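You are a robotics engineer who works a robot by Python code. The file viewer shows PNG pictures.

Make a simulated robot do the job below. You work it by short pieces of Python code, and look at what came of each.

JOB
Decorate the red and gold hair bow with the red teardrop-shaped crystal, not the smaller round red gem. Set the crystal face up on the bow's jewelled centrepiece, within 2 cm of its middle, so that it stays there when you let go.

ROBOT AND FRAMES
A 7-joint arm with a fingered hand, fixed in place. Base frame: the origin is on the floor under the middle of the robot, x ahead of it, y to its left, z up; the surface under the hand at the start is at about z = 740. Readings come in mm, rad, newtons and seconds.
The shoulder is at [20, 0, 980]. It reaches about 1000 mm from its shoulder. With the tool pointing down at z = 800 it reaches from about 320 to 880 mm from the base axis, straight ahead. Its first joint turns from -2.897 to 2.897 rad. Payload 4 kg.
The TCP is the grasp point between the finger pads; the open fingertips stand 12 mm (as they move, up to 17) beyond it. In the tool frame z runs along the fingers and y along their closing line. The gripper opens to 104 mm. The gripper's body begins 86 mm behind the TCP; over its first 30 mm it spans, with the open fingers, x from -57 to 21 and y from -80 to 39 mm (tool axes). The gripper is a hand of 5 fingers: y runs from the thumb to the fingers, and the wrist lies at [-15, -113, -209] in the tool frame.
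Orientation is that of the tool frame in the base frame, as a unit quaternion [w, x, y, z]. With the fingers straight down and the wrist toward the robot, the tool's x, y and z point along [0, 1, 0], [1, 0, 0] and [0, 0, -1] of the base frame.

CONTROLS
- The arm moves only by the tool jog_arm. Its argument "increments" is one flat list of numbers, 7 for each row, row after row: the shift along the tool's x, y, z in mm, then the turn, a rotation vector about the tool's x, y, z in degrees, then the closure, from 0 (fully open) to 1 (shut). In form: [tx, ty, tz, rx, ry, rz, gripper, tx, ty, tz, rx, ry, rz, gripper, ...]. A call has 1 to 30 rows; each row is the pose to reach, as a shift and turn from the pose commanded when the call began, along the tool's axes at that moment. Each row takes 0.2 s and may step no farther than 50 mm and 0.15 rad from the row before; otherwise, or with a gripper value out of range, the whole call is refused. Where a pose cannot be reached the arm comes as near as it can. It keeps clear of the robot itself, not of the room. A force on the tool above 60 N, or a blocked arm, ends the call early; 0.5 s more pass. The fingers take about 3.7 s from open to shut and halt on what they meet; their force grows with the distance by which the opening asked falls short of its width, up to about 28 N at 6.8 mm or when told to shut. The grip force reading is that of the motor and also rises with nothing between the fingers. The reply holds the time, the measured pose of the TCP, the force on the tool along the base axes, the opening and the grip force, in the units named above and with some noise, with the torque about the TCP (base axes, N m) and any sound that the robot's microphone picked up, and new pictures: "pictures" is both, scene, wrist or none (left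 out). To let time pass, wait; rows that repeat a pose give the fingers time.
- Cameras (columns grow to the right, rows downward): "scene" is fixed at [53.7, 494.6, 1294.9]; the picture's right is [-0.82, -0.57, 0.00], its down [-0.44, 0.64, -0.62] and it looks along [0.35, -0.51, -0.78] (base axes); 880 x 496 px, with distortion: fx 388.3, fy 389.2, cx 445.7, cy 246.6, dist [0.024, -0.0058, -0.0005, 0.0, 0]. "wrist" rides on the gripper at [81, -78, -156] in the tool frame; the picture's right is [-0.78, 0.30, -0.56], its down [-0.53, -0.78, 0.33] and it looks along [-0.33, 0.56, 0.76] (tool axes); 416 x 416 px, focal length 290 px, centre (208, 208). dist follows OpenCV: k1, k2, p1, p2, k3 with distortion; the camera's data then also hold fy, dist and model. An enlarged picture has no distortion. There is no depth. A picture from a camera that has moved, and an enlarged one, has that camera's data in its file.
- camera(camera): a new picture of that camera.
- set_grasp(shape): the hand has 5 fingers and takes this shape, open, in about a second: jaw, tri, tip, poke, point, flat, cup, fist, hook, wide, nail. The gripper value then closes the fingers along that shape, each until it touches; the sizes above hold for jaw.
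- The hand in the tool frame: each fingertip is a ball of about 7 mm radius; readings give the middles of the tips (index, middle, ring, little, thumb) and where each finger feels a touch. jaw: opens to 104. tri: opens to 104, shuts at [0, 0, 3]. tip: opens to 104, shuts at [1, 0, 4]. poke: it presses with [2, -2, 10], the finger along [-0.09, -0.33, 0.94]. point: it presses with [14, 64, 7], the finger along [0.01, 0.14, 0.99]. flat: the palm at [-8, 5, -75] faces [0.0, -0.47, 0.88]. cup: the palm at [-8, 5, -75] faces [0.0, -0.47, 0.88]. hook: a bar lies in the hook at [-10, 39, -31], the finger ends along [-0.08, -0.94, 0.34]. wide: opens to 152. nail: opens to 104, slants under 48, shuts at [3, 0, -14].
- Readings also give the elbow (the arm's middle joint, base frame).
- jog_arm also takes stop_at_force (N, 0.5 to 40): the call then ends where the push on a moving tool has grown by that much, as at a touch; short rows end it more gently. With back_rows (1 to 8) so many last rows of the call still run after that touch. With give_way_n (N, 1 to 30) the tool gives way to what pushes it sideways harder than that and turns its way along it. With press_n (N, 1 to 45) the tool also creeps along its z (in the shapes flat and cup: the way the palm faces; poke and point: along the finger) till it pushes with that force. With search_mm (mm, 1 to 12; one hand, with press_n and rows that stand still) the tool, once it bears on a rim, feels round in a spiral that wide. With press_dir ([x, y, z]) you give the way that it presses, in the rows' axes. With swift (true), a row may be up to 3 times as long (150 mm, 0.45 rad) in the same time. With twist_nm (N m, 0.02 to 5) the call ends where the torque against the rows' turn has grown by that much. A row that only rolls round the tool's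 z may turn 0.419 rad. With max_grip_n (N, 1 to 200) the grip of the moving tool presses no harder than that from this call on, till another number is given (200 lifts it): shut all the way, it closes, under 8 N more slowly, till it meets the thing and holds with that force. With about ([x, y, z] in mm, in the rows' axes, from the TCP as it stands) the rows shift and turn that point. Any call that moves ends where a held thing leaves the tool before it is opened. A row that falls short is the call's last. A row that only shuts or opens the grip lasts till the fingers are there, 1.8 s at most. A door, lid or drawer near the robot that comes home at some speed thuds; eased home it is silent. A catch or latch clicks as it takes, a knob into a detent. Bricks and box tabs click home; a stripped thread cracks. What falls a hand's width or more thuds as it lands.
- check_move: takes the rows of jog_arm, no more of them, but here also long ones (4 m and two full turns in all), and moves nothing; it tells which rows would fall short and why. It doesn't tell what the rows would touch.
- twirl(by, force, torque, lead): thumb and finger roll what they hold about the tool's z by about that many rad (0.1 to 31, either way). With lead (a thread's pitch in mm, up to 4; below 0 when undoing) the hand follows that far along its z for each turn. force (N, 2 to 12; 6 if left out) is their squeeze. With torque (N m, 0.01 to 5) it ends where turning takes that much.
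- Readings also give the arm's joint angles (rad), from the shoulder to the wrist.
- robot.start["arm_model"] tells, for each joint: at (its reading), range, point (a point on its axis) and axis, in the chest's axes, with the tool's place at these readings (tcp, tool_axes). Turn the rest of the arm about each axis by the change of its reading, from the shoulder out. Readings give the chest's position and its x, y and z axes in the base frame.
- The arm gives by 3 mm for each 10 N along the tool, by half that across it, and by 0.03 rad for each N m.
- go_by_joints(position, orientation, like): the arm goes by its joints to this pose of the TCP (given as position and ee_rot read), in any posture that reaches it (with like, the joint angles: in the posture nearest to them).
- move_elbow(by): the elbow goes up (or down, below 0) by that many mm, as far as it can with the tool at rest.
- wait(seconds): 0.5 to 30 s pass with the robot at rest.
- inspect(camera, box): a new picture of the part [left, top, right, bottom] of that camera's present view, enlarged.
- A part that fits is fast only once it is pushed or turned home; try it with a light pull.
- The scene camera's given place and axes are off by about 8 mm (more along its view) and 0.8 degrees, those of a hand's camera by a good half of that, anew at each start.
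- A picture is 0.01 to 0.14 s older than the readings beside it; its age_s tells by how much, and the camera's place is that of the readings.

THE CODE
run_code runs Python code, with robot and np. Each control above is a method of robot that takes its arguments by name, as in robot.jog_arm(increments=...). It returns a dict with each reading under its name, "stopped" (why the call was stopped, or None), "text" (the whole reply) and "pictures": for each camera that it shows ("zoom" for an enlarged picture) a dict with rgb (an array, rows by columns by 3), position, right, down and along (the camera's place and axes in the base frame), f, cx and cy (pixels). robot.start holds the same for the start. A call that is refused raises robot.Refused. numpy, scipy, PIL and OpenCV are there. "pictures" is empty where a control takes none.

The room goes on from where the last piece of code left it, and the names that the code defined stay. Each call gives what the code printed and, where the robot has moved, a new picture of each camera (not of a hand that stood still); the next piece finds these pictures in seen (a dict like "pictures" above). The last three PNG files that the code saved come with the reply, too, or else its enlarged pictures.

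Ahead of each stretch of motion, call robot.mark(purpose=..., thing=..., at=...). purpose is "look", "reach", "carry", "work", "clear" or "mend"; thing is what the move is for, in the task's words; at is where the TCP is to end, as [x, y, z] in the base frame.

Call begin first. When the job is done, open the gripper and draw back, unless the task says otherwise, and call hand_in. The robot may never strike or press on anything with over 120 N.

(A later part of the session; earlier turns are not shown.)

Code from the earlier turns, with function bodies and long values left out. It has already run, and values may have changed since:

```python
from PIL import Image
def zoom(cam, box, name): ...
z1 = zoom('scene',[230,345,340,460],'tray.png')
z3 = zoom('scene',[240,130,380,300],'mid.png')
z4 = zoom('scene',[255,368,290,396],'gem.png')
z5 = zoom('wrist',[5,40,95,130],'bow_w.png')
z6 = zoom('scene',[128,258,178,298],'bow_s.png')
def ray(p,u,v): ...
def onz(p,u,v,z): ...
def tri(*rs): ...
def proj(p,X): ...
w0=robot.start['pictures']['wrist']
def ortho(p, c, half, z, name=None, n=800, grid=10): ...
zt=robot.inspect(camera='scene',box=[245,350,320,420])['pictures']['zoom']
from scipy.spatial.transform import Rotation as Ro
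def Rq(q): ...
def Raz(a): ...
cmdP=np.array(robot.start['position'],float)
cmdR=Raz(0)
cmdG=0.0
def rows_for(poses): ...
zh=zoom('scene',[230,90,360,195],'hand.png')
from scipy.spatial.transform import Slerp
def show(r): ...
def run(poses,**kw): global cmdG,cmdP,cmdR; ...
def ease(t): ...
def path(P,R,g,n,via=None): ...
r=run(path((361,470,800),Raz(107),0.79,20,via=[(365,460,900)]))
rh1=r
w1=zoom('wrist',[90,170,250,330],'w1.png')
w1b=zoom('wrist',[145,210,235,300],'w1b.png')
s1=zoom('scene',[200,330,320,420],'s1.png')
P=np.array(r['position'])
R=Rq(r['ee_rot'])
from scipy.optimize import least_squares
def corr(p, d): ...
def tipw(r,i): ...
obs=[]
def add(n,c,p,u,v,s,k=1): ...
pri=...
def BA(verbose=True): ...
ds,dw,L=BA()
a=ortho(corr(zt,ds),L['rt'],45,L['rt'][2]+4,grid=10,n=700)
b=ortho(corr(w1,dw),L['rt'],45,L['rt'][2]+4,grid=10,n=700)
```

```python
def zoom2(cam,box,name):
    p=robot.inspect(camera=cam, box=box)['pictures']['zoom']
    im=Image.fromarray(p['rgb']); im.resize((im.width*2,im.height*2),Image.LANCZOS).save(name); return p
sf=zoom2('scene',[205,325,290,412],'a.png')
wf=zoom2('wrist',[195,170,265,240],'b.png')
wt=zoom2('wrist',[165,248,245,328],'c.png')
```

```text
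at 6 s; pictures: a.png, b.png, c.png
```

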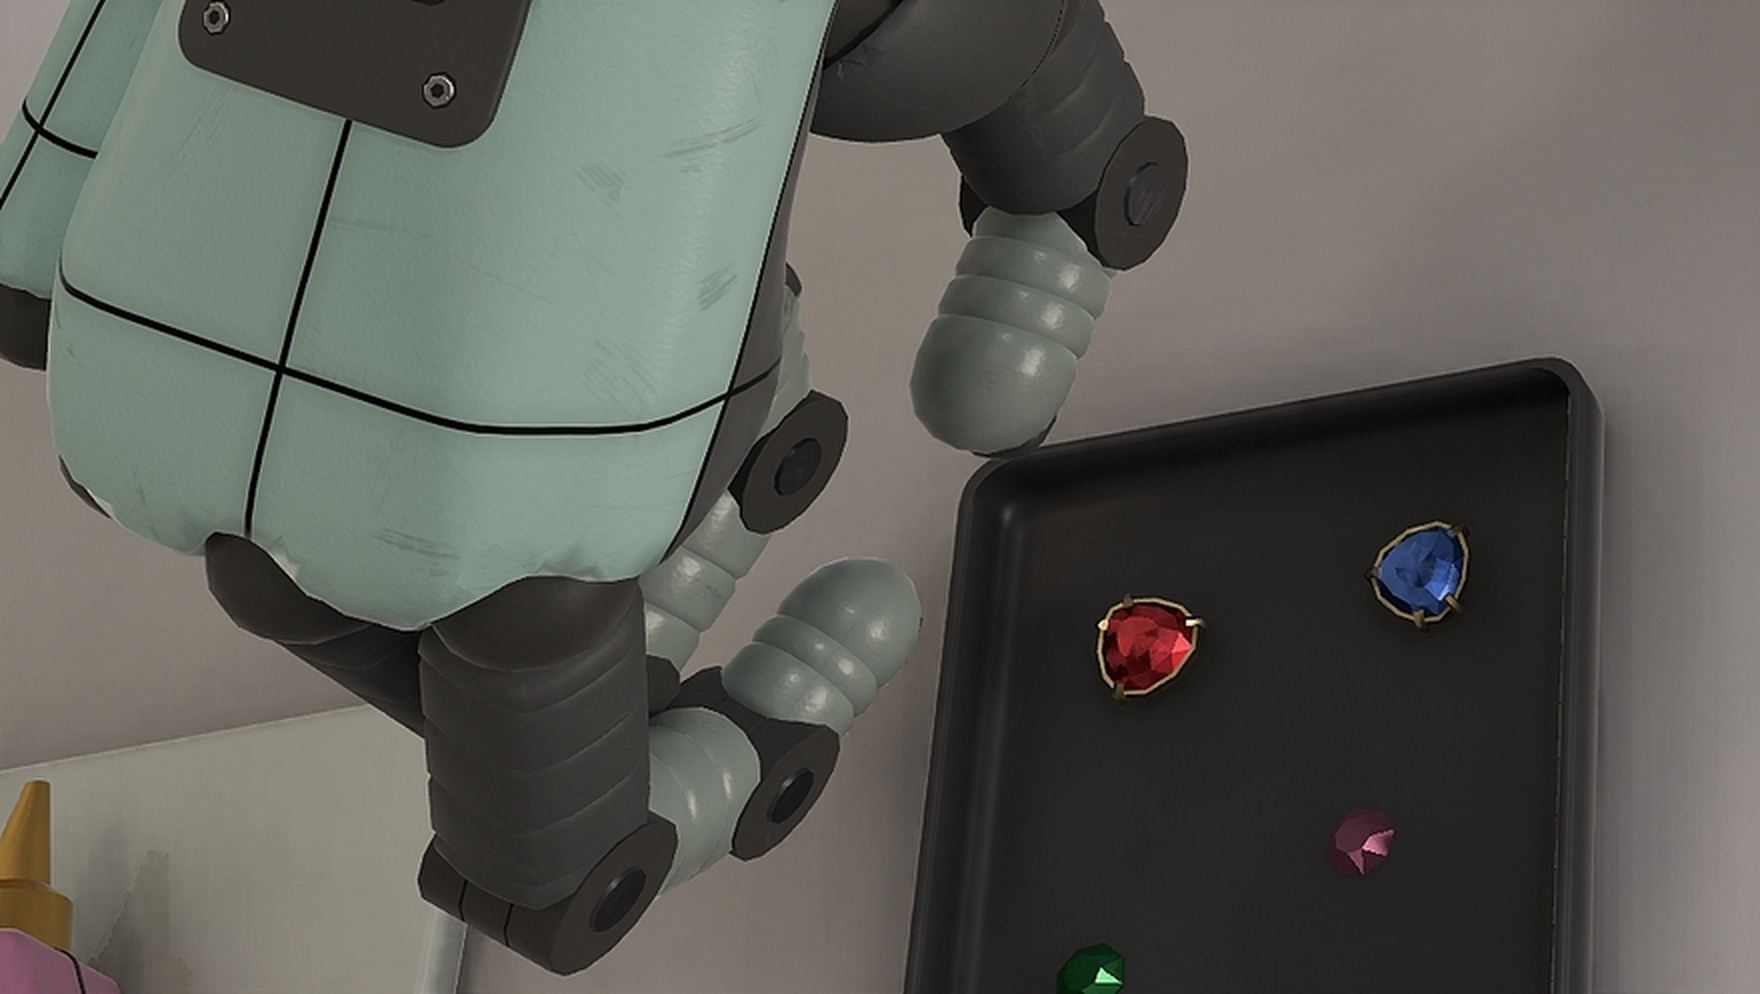

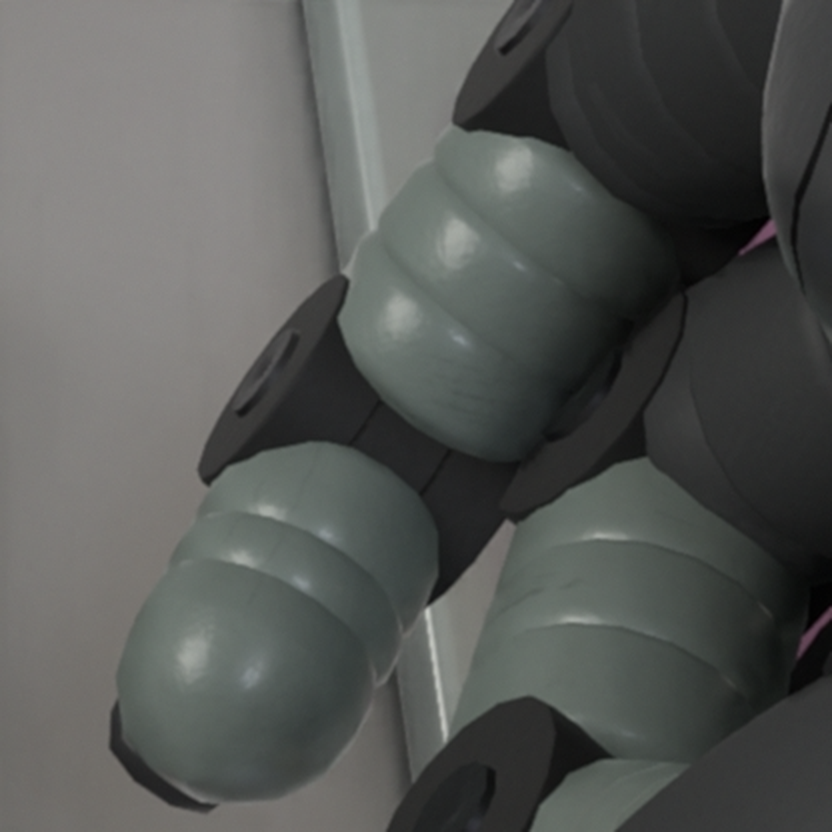

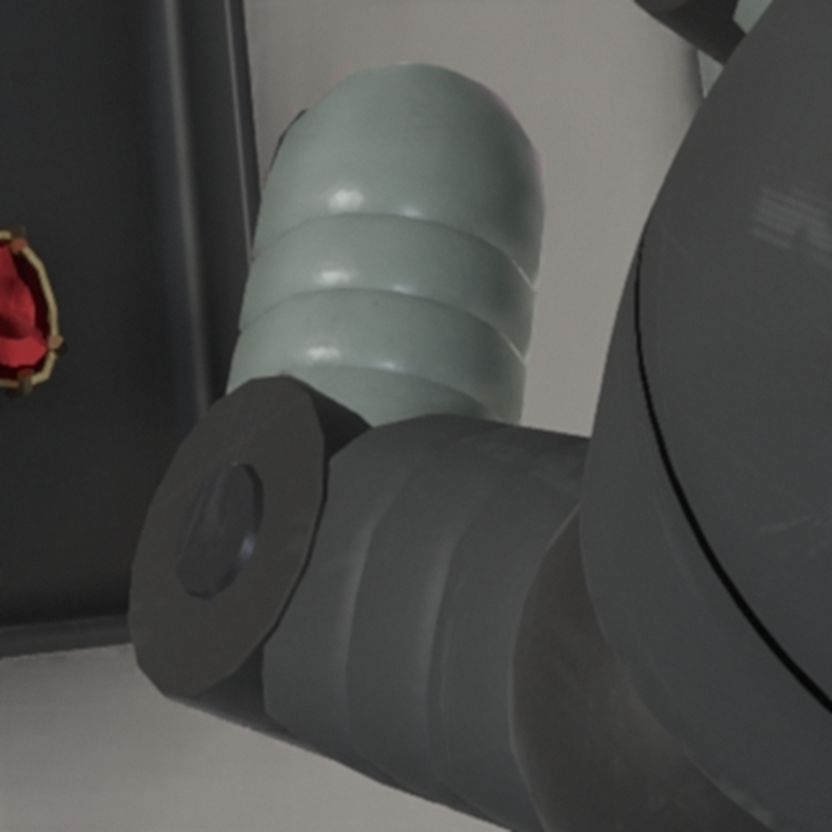

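```python
def R2(p,d,u,v,k=2): return ray(corr(p,d),(u+.5)/k-.5,(v+.5)/k-.5)
def tool(X,r): return Rq(r['ee_rot']).T@(X-np.array(r['position']))
for n,a,b in [('itip',R2(sf,ds,857,620),R2(wf,dw,245,675)),('iDIP',R2(sf,ds,791,797),R2(wf,dw,262,370)),('iPIP',R2(sf,ds,620,900),R2(wf,dw,516,18)),('ttip',R2(sf,ds,988,380),R2(wt,dw,408,200)),('tIP',R2(sf,ds,1147,196),R2(wt,dw,213,530))]:
    X,e=tri(a,b); print(n,X,tool(X,rh1),e[0])
# tray corners (rim top)
for n,a,b in [('c far-right',R2(z1,ds,538,54,1),R2(w1,dw,55,752)),('c near-right',R2(z1,ds,531,399,1),R2(w1,dw,60,8)),('c near-left',R2(z1,ds,277,446,1),R2(w1,dw,471,69))]:
    X,e=tri(a,b); print(n,X,e[0])
for z in (742,746,750):
    a=ortho(corr(z1,ds),(335,475),75,z,grid=10,n=900); b=ortho(corr(w1,dw),(335,475),75,z,grid=10,n=900)
    g=lambda im:(255*(im.mean(2)/255)**0.6).astype('u1')
    Image.fromarray(np.stack([g(a),g(b),g(b)],-1)).save(f'ov{z}.png')
```

```text
itip [351.69 483.01 814.75] [  3.51  14.02 -16.45] 0.060563841419622025
iDIP [341.73 498.65 815.  ] [  8.53  31.88 -16.7 ] 0.22892096683116026
iPIP [336.01 513.71 833.31] [  9.65  47.95 -35.01] 0.45359134265107837
ttip [362.37 457.58 812.85] [  0.63 -13.41 -14.55] 0.305570628266686
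tIP [362.9  433.58 816.05] [  7.06 -36.54 -17.75] 0.2637080443980424
c far-right [345.28 413.08 748.63] 0.08289572856670903
c near-right [269.82 488.02 747.52] 0.3336220744005791
c near-left [319.4  537.41 750.29] 0.13576362747928683
at 6 s; pictures: ov742.png, ov746.png, ov750.png
```

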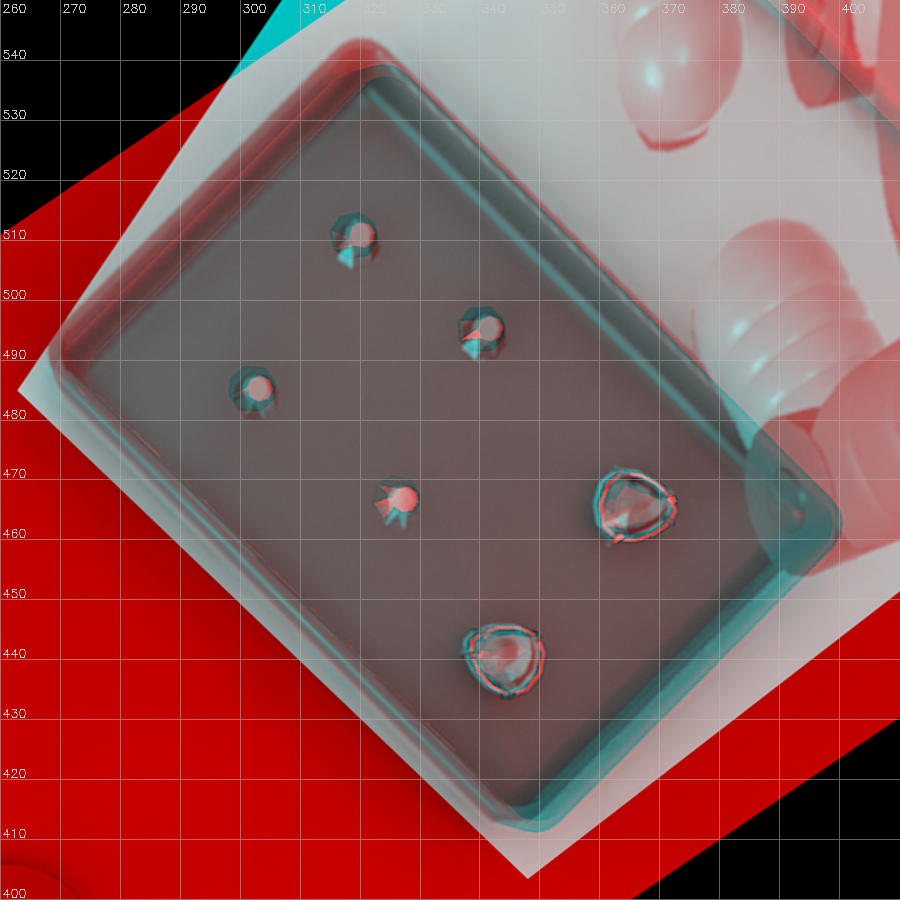

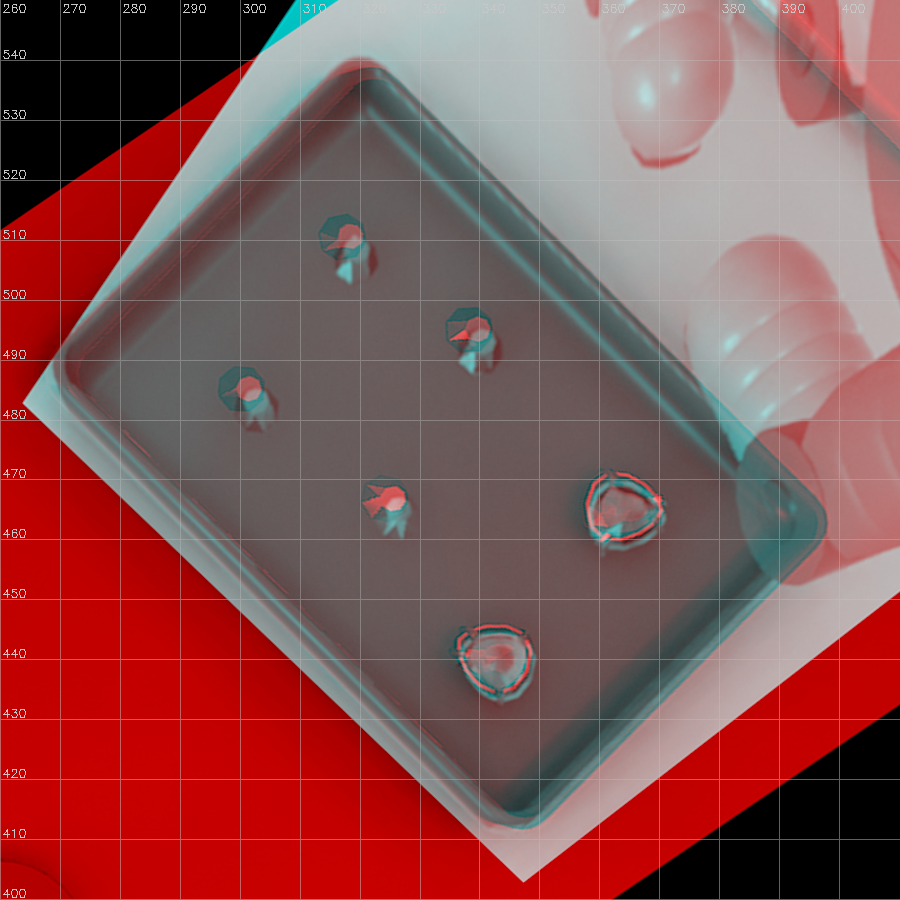

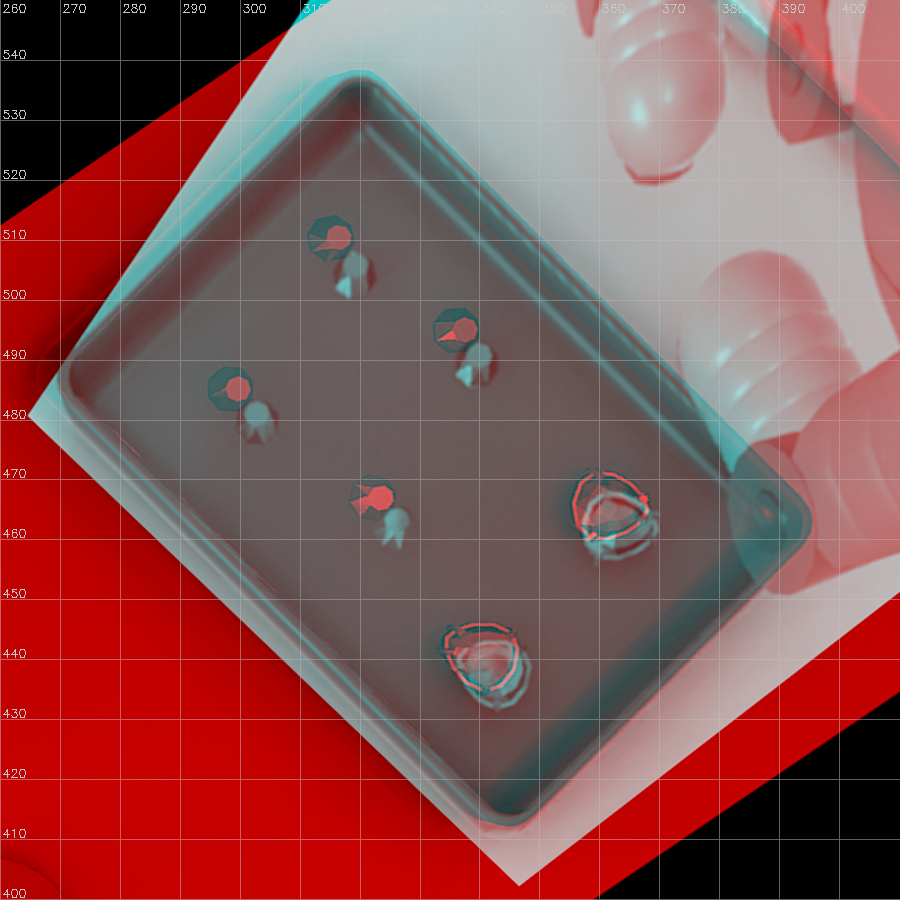

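```python
robot.mark(purpose='reach',thing='red teardrop-shaped crystal',at=[366,466,750])
r=robot.set_grasp(shape='tip'); cmdG=0.0
ps=path((367.9,465.5,775),Raz(107),0.80,16)
r=run(ps+[ps[-1]])
rh2=r
s2=zoom2('scene',[225,340,305,415],'a.png')
w2=zoom2('wrist',[150,205,260,315],'b.png')
for i in (0,4):
    X=tipw(r,i); print(X,2*proj(corr(s2,ds),X),2*proj(corr(w2,dw),X))
print(2*proj(corr(w2,dw),L['rt']))
```

```text
t: 10.8
position: [365.9, 465.5, 775.0]
ee_rot: [0.0, -0.145, 0.989, 0.0]
force: [0.3, 0.1, -0.2]
wrist_torque: [0.01, 0.0, -0.02]
finger_gap: 20.2
finger_force: 0.1
shape: tip
fingertips: [[-0.1, 16.8, 3.7], [-8.1, -4.5, -47.3], [-25.1, -7.4, -55.1], [-36.3, -7.7, -62.7], [0.0, -18.8, 3.3]]
joint angles: [-0.323, 0.871, 0.613, 1.581, 0.264, 0.532, -1.391]
elbow: [297.9, 93.1, 1228.9]
joints allow a turn about the tool's z of: [4.189, -2.443]
chest position: [0.5, -0.9, 979.9]
chest axes: [[1.0, 0.0, 0.0], [0.0, 1.0, 0.0], [0.0, 0.0, 1.0]]
[361.17 481.62 771.3 ] [751.44 607.2 ] [409.14 234.42]
[371.3  447.49 771.7 ] [954.48 273.3 ] [283.29 587.11]
[190.49 443.43]
at 11 s; pictures: scene, wrist, a.png, b.png
```

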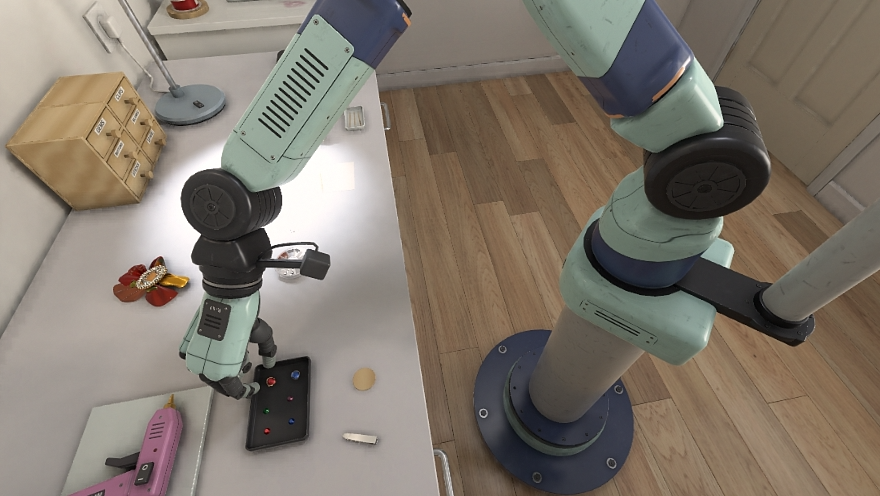

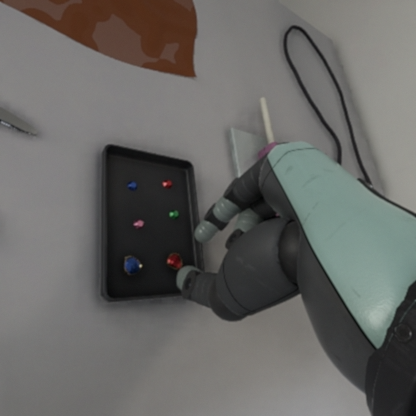

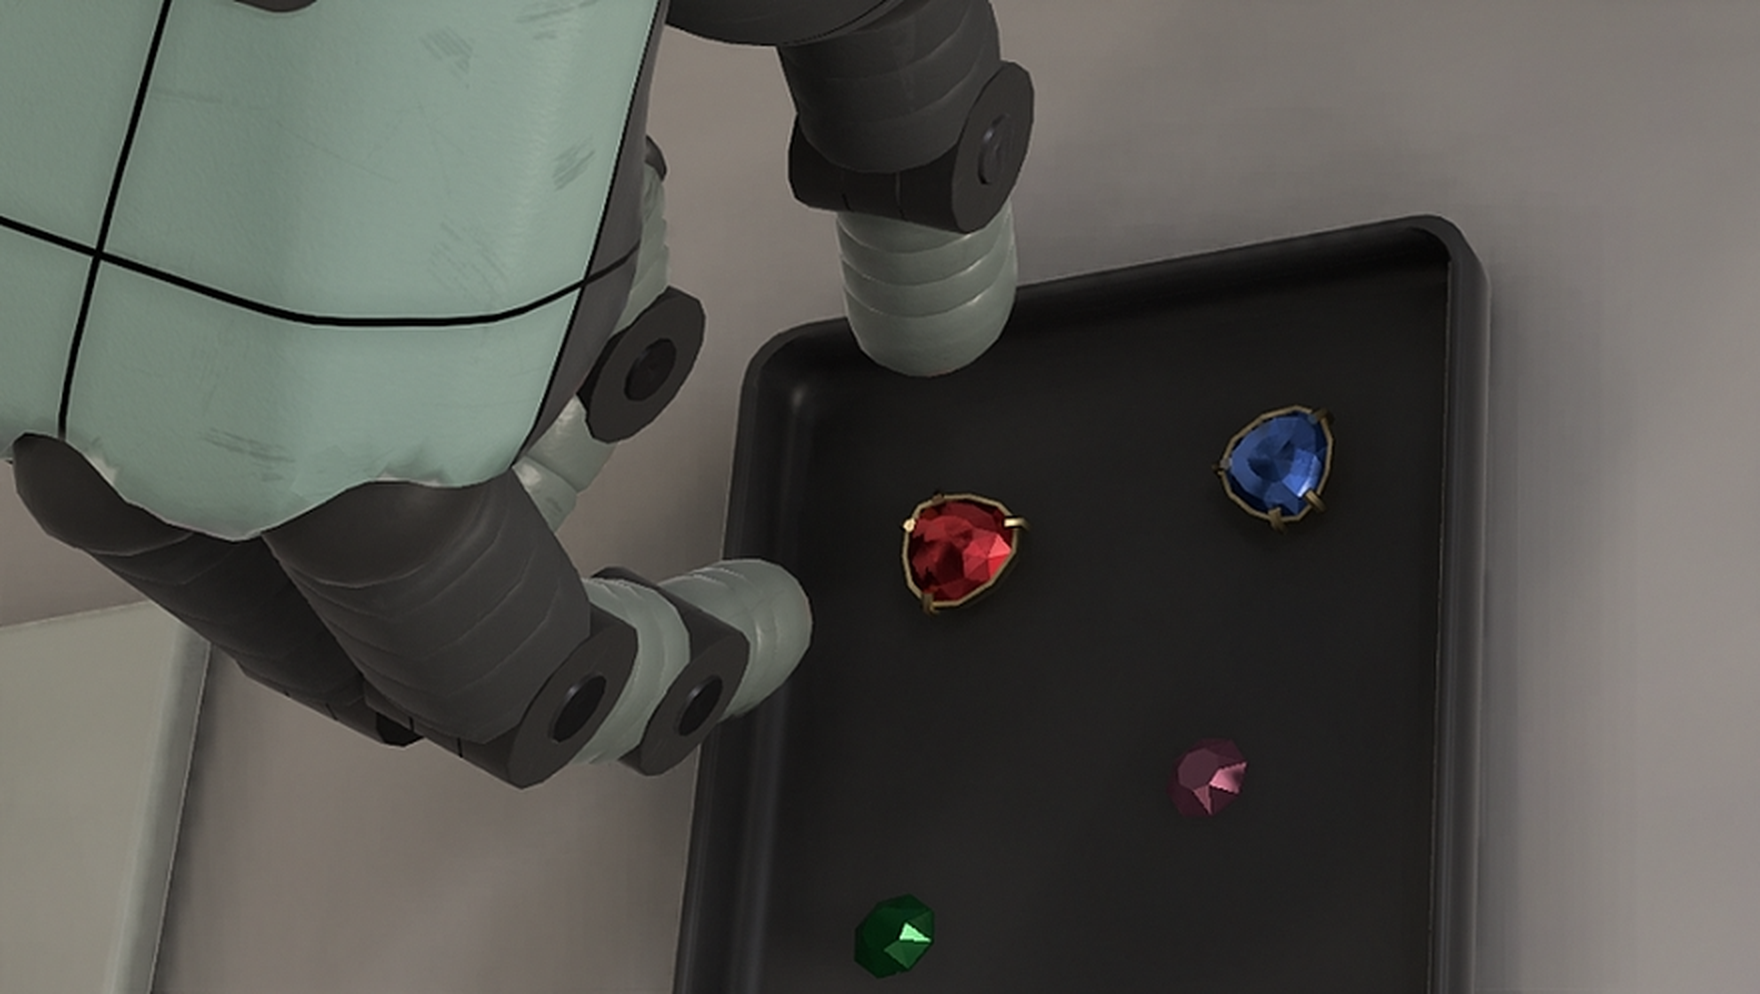

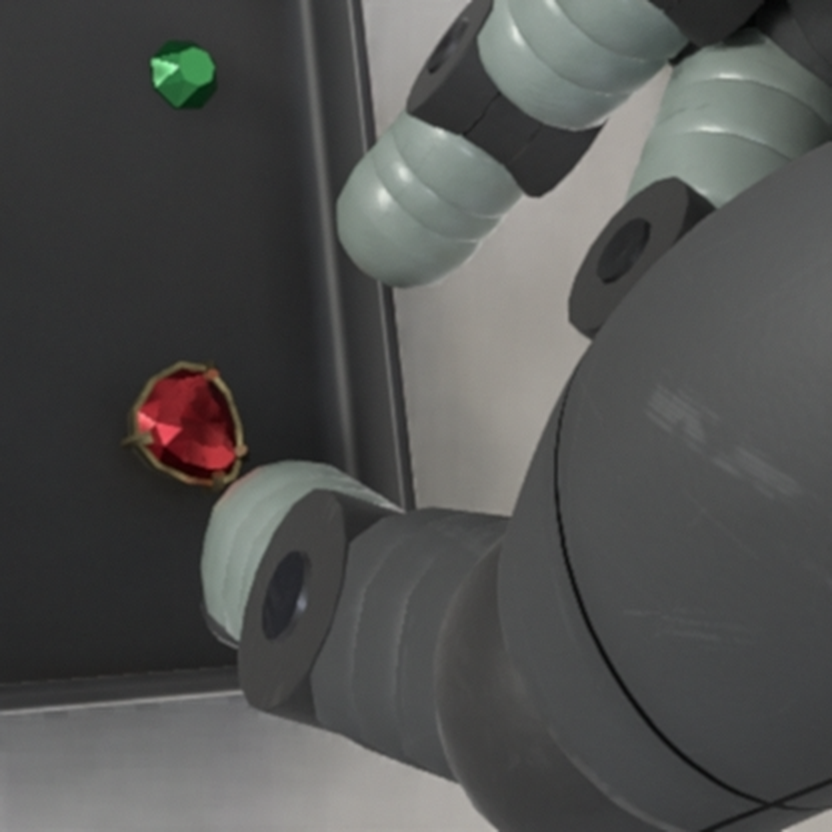

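```python
T={}
for n,a,b in [('itip',R2(s2,ds,738,632),R2(w2,dw,408,217)),('iDIP',R2(s2,ds,701,704),R2(w2,dw,447,45)),('ttip',R2(s2,ds,931,290),R2(w2,dw,287,565)),('tIP',R2(s2,ds,999,151),R2(w2,dw,283,596)),
              ('gem',R2(s2,ds,959,551),R2(w2,dw,187,425)),('prong',R2(s2,ds,908,525),R2(w2,dw,241,451)),('prong2',R2(s2,ds,928,600),R2(w2,dw,213,374)),('green',R2(s2,ds,887,930),R2(w2,dw,197,69))]:
    X,e=tri(a,b); T[n]=X; print(n,X,tool(X,rh2),e[0])
print((T['itip']+T['ttip'])/2)
# forward kinematics from the joint readings, as a second estimate
am=robot.start['arm_model']
def fk(q):
    P=np.array(am['tcp'],float); R=np.array(am['tool_axes'],float).T
    for j in range(6,-1,-1):
        M=Ro.from_rotvec(np.array(am['axis'][j])*(q[j]-am['at'][j])).as_matrix(); c=np.array(am['point'][j])
        P=c+M@(P-c); R=M@R
    return P+[0.5,-0.9,979.9],R
for rr in (robot.start,rh1,rh2): print(rr['position'],fk(rr['joint angles'])[0])
for i in range(3):
    c=robot.camera(camera='wrist'); print(c['pictures']['wrist']['position'],c.get('position'))
```

```text
itip [360.6  483.84 770.27] [-0.19 19.09  4.73] 0.35965231804077075
iDIP [349.8  490.18 783.95] [ 8.34 28.26 -8.95] 0.4450656883273511
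ttip [371.19 449.73 771.53] [ -0.54 -16.62   3.47] 0.818953432252844
tIP [365.26 437.59 791.2 ] [  8.63 -26.55 -16.2 ] 0.44538724392697066
gem [363.01 465.43 745.36] [ 2.79  0.76 29.64] 0.3961264565426775
prong [368.41 466.66 747.32] [-2.74  0.39 27.68] 0.431976815929747
prong2 [361.41 470.76 746.15] [ 2.79  6.33 28.85] 0.19036847902948834
green [339.71 495.01 744.49] [16.61 35.79 30.51] 0.14889369675111322
[365.9  466.79 770.9 ]
[443.1, 255.7, 962.7] [442.09 255.23 962.3 ]
[359.1, 470.6, 798.3] [359.22 469.93 798.68]
[365.9, 465.5, 775.0] [367.49 465.62 775.11]
[310.8 369.5 931.1] None
[310.8 369.5 931.1] None
[310.8 369.5 931.1] None
at 11 s; pictures: none, as the robot has not moved
```

```python
tgt=cmdP+cmdR@np.array([2.8,0.2,0])
ps=[]
zs=[773.5,770.5,767,763.5,760.5,758,756.3,755.2]+list(np.arange(754.4,748.5,-0.7))
for i,z in enumerate(zs):
    s=min(1,(i+1)/3); P=cmdP+(tgt-cmdP)*s; P[2]=z; ps.append((P,cmdR,0.83))
r=run(ps,stop_at_force=2.0)
rh3=r; print(tgt)
s3=zoom2('scene',[245,355,300,405],'a.png')
w3=zoom2('wrist',[150,205,250,305],'b.png')
```

```text
t: 13.8
position: [363.4, 465.4, 754.3]
ee_rot: [0.0, -0.146, 0.989, 0.0]
force: [-0.5, -0.5, -0.1]
wrist_torque: [0.0, -0.02, 0.0]
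finger_gap: 17.7
finger_force: 0.0
shape: tip
fingertips: [[-0.3, 15.3, 4.0], [-9.1, -3.8, -46.9], [-25.1, -7.4, -55.1], [-36.6, -7.9, -62.9], [-0.4, -17.0, 3.3]]
touch: [-, -, -, -, [2.4, -19.9, 11.2]]
joint angles: [-0.323, 0.909, 0.613, 1.59, 0.257, 0.494, -1.408]
elbow: [303.9, 92.3, 1213.5]
joints allow a turn about the tool's z of: [4.363, -2.443]
chest position: [0.5, -0.9, 979.9]
chest axes: [[1.0, 0.0, 0.0], [0.0, 1.0, 0.0], [0.0, 0.0, 1.0]]
stopped in row 13: the force on the tool changed by as much as was asked; the commanded pose now lies on the row's line, as far along as the tool got
[365.16 464.87 775.  ]
at 14 s; pictures: scene, wrist, a.png, b.png
```

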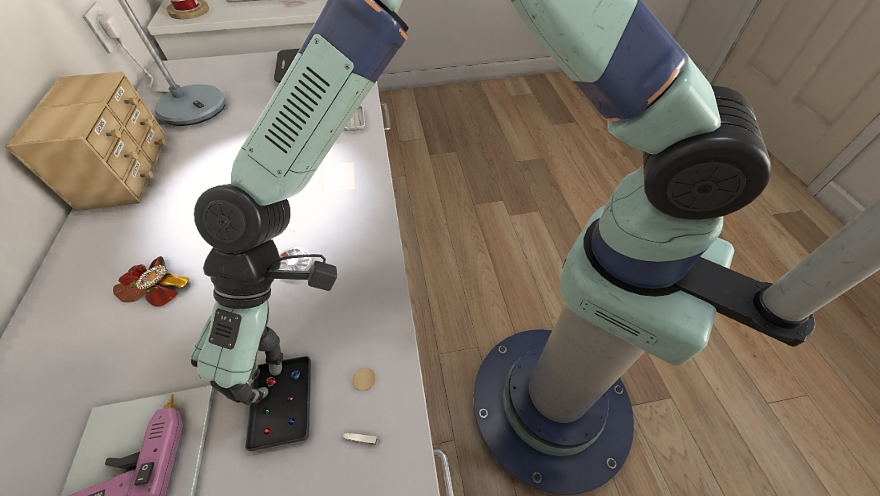

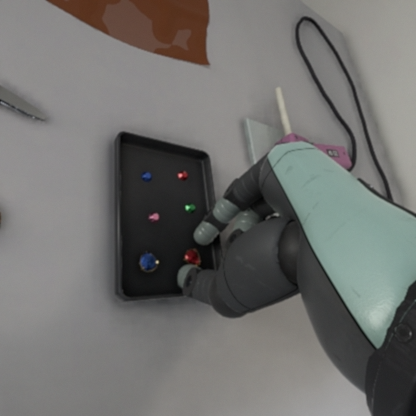

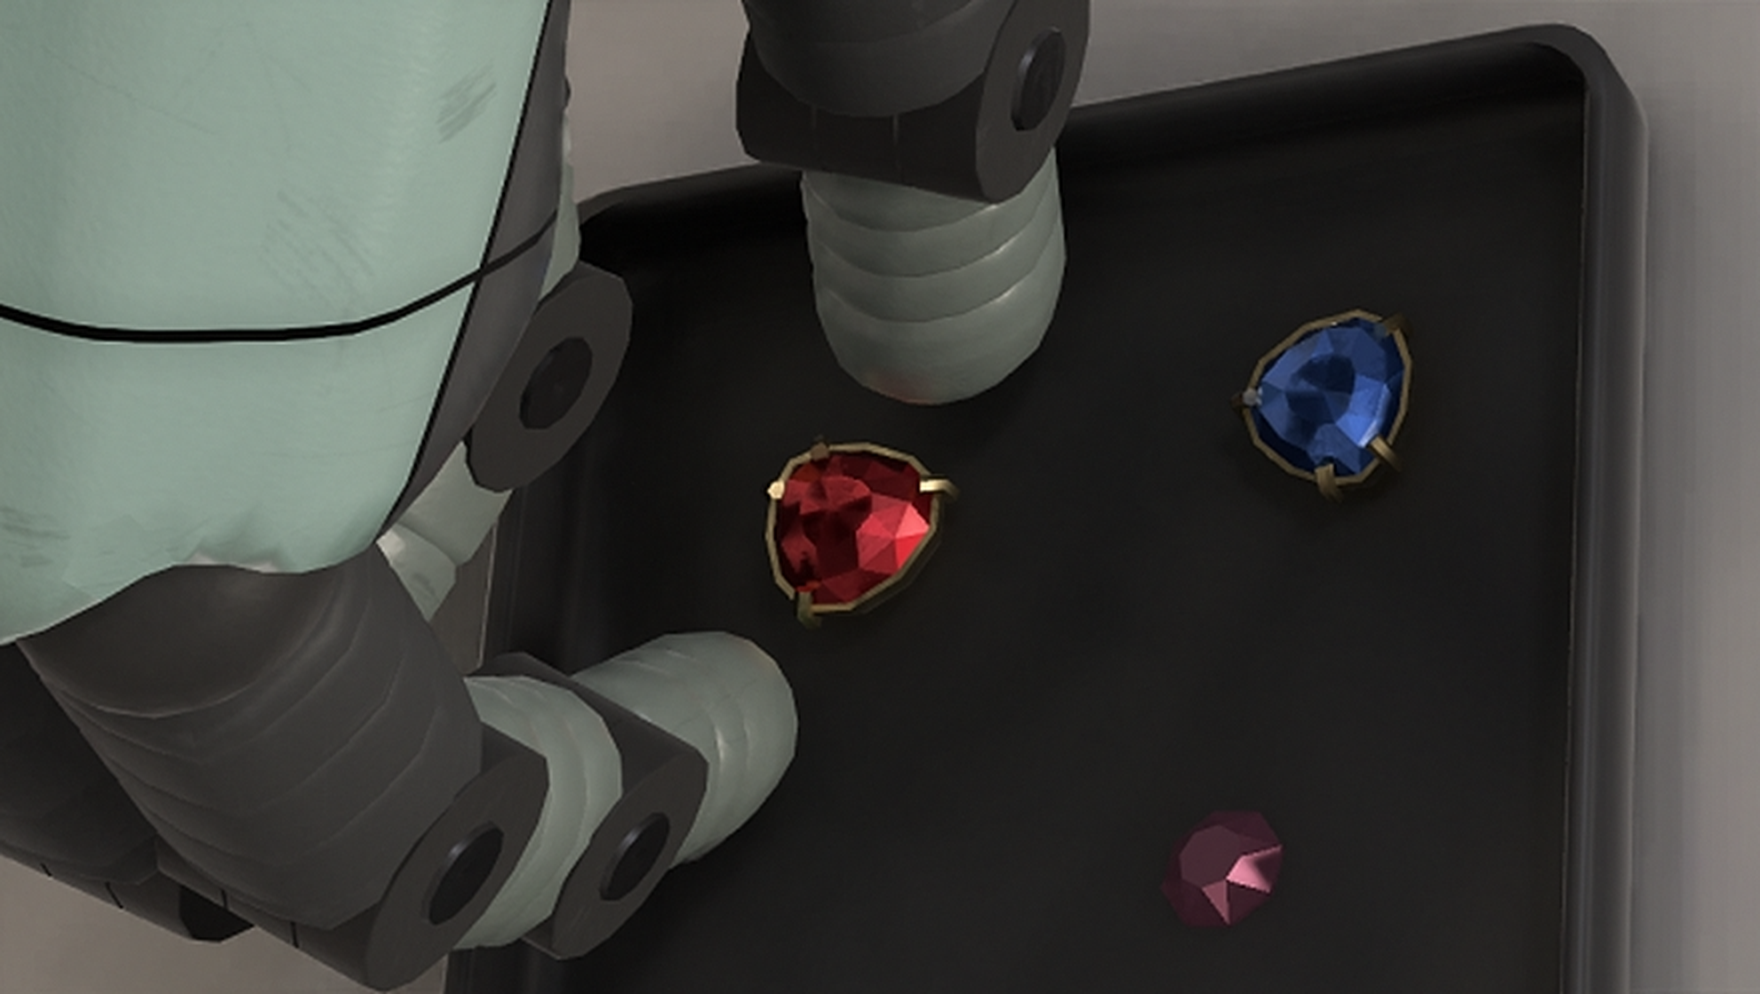

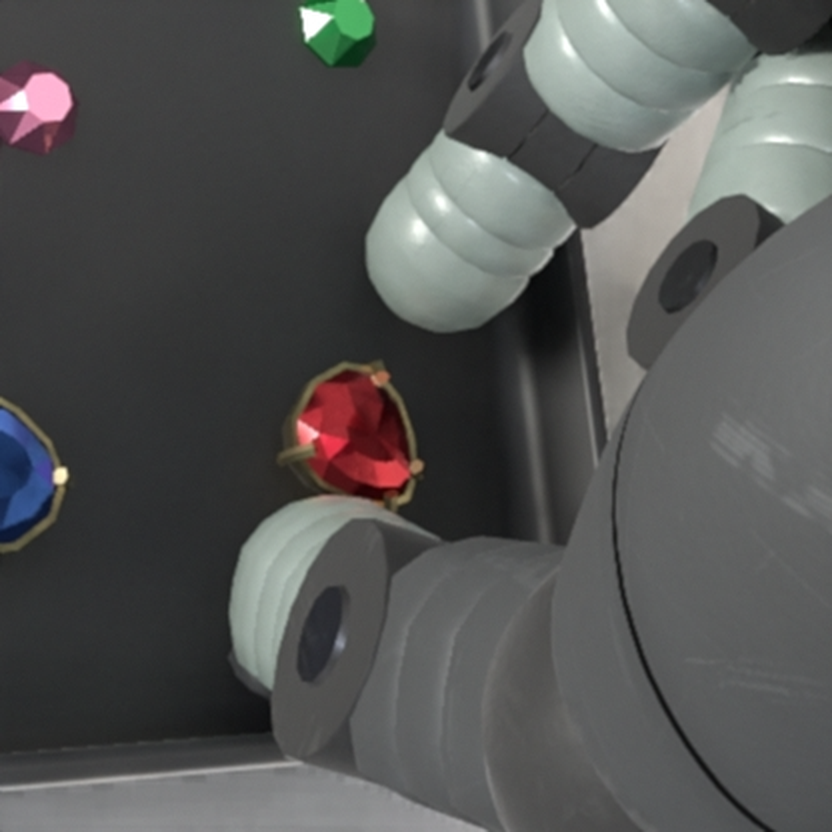

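```python
for n,a,b in [('itip',R2(s3,ds,692,740),R2(w3,dw,446,250)),('iDIP',R2(s3,ds,639,857),R2(w3,dw,490,62)),('ttip',R2(s3,ds,940,282),R2(w3,dw,328,606)),('tIP',R2(s3,ds,1044,79),R2(w3,dw,320,635)),
              ('gem',R2(s3,ds,851,526),R2(w3,dw,354,436)),('prong',R2(s3,ds,776,490),R2(w3,dw,416,467)),('prong2',R2(s3,ds,806,598),R2(w3,dw,381,378)),('green',R2(s3,ds,1212,851),R2(w3,dw,51,95))]:
    X,e=tri(a,b); T[n]=X; print(n,X,tool(X,rh3),e[0])
```

```text
itip [358.68 481.27 748.03] [-0.07 16.56  6.27] 0.6943068440129625
iDIP [348.12 488.25 761.04] [ 8.03 26.29 -6.74] 0.7217541831488559
ttip [369.3  450.18 748.05] [ -1.25 -16.27   6.25] 1.020959663383405
tIP [362.99 437.72 768.27] [  8.39 -26.38 -13.97] 0.7926351368318882
gem [363.88 465.18 743.09] [-0.39 -0.35 11.21] 0.858297500681881
prong [369.35 466.52 744.61] [-6.02 -0.65  9.69] 0.8487849855965754
prong2 [362.27 470.38 743.84] [-0.36  5.09 10.46] 0.6826220549239724
green [325.82 466.13 743.85] [35.77 11.56 10.45] 0.7087763112888721
at 14 s; pictures: none, as the robot has not moved
```

```python
cmdP=np.array([tgt[0],tgt[1],754.0])
robot.mark(purpose='reach',thing='red teardrop-shaped crystal',at=[363.5,465.4,753.5])
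r=run([(cmdP,cmdR,0.83)]*2+[(cmdP,cmdR,1.0)]*3,press_n=2.0,max_grip_n=4)
rh4=r
s4=zoom2('scene',[245,355,300,405],'a.png')
w4=zoom2('wrist',[160,215,240,295],'b.png')
```

```text
t: 16.1
position: [365.2, 466.2, 756.1]
ee_rot: [0.001, -0.145, 0.989, 0.001]
force: [-0.3, -0.9, 2.1]
mean force: [0.19, -0.39, 2.44]
wrist_torque: [-0.06, 0.0, 0.02]
finger_gap: 0.0
finger_force: 4.2
shape: tip
fingertips: [[1.3, 4.1, 2.5], [-8.2, -3.4, -53.7], [-25.2, -6.3, -62.1], [-35.3, -7.6, -66.8], [0.0, -6.4, 3.2]]
touch: [[0.5, 3.2, 8.0], -, -, -, [0.8, -3.0, 7.5]]
joint angles: [-0.321, 0.908, 0.614, 1.59, 0.257, 0.496, -1.407]
elbow: [304.0, 96.0, 1214.5]
joints allow a turn about the tool's z of: [4.363, -2.443]
chest position: [0.5, -0.9, 979.9]
chest axes: [[1.0, 0.0, 0.0], [0.0, 1.0, 0.0], [0.0, 0.0, 1.0]]
at 17 s; pictures: scene, wrist, a.png, b.png
```

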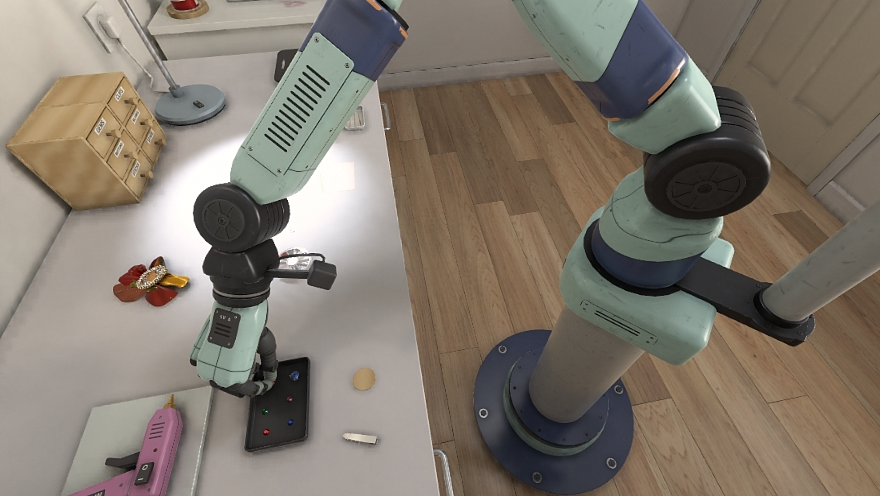

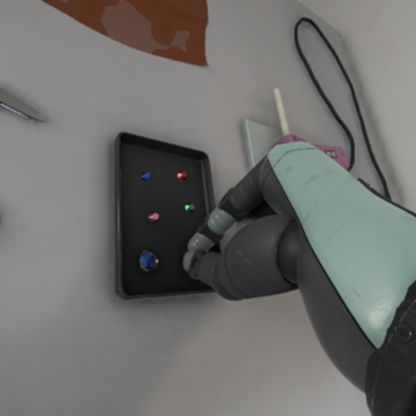

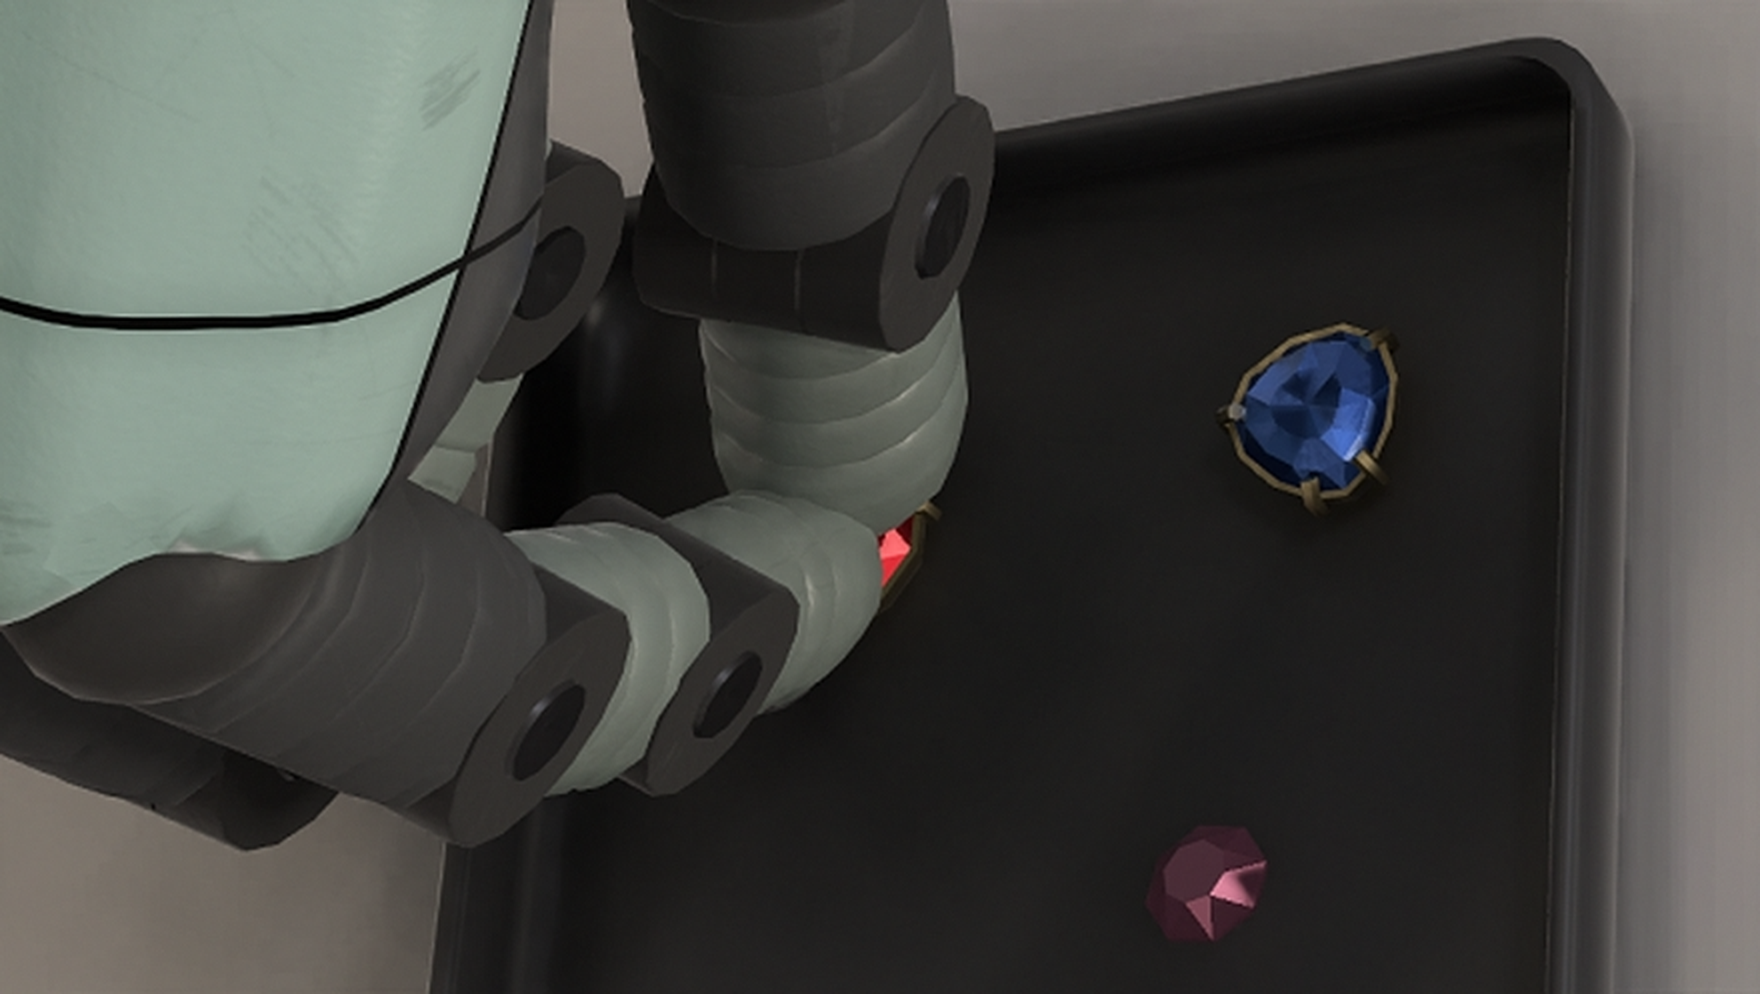

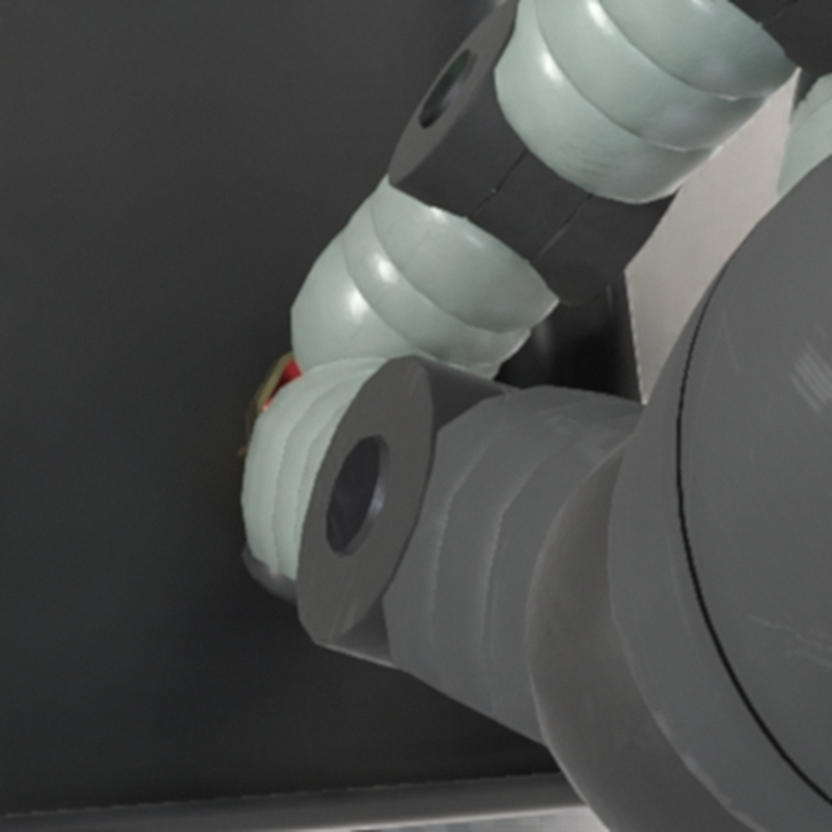

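```python
zt2=robot.inspect(camera='scene',box=[230,345,340,460])['pictures']['zoom']
a=ortho(corr(zt2,ds),(335,475),75,748.5,grid=10,n=900); b=ortho(corr(zt2,ds),(335,475),75,740.5,grid=10,n=900)
g=lambda im:(255*(im/255)**0.6).astype('u1')
Image.fromarray(g(np.hstack([a,b]))).save('o1.png')
a=ortho(corr(z1,ds),(335,475),75,748.5,grid=10,n=900); b=ortho(corr(z1,ds),(335,475),75,740.5,grid=10,n=900)
Image.fromarray(g(np.hstack([a,b]))).save('o2.png')
```

```text
at 18 s; pictures: o1.png, o2.png
```

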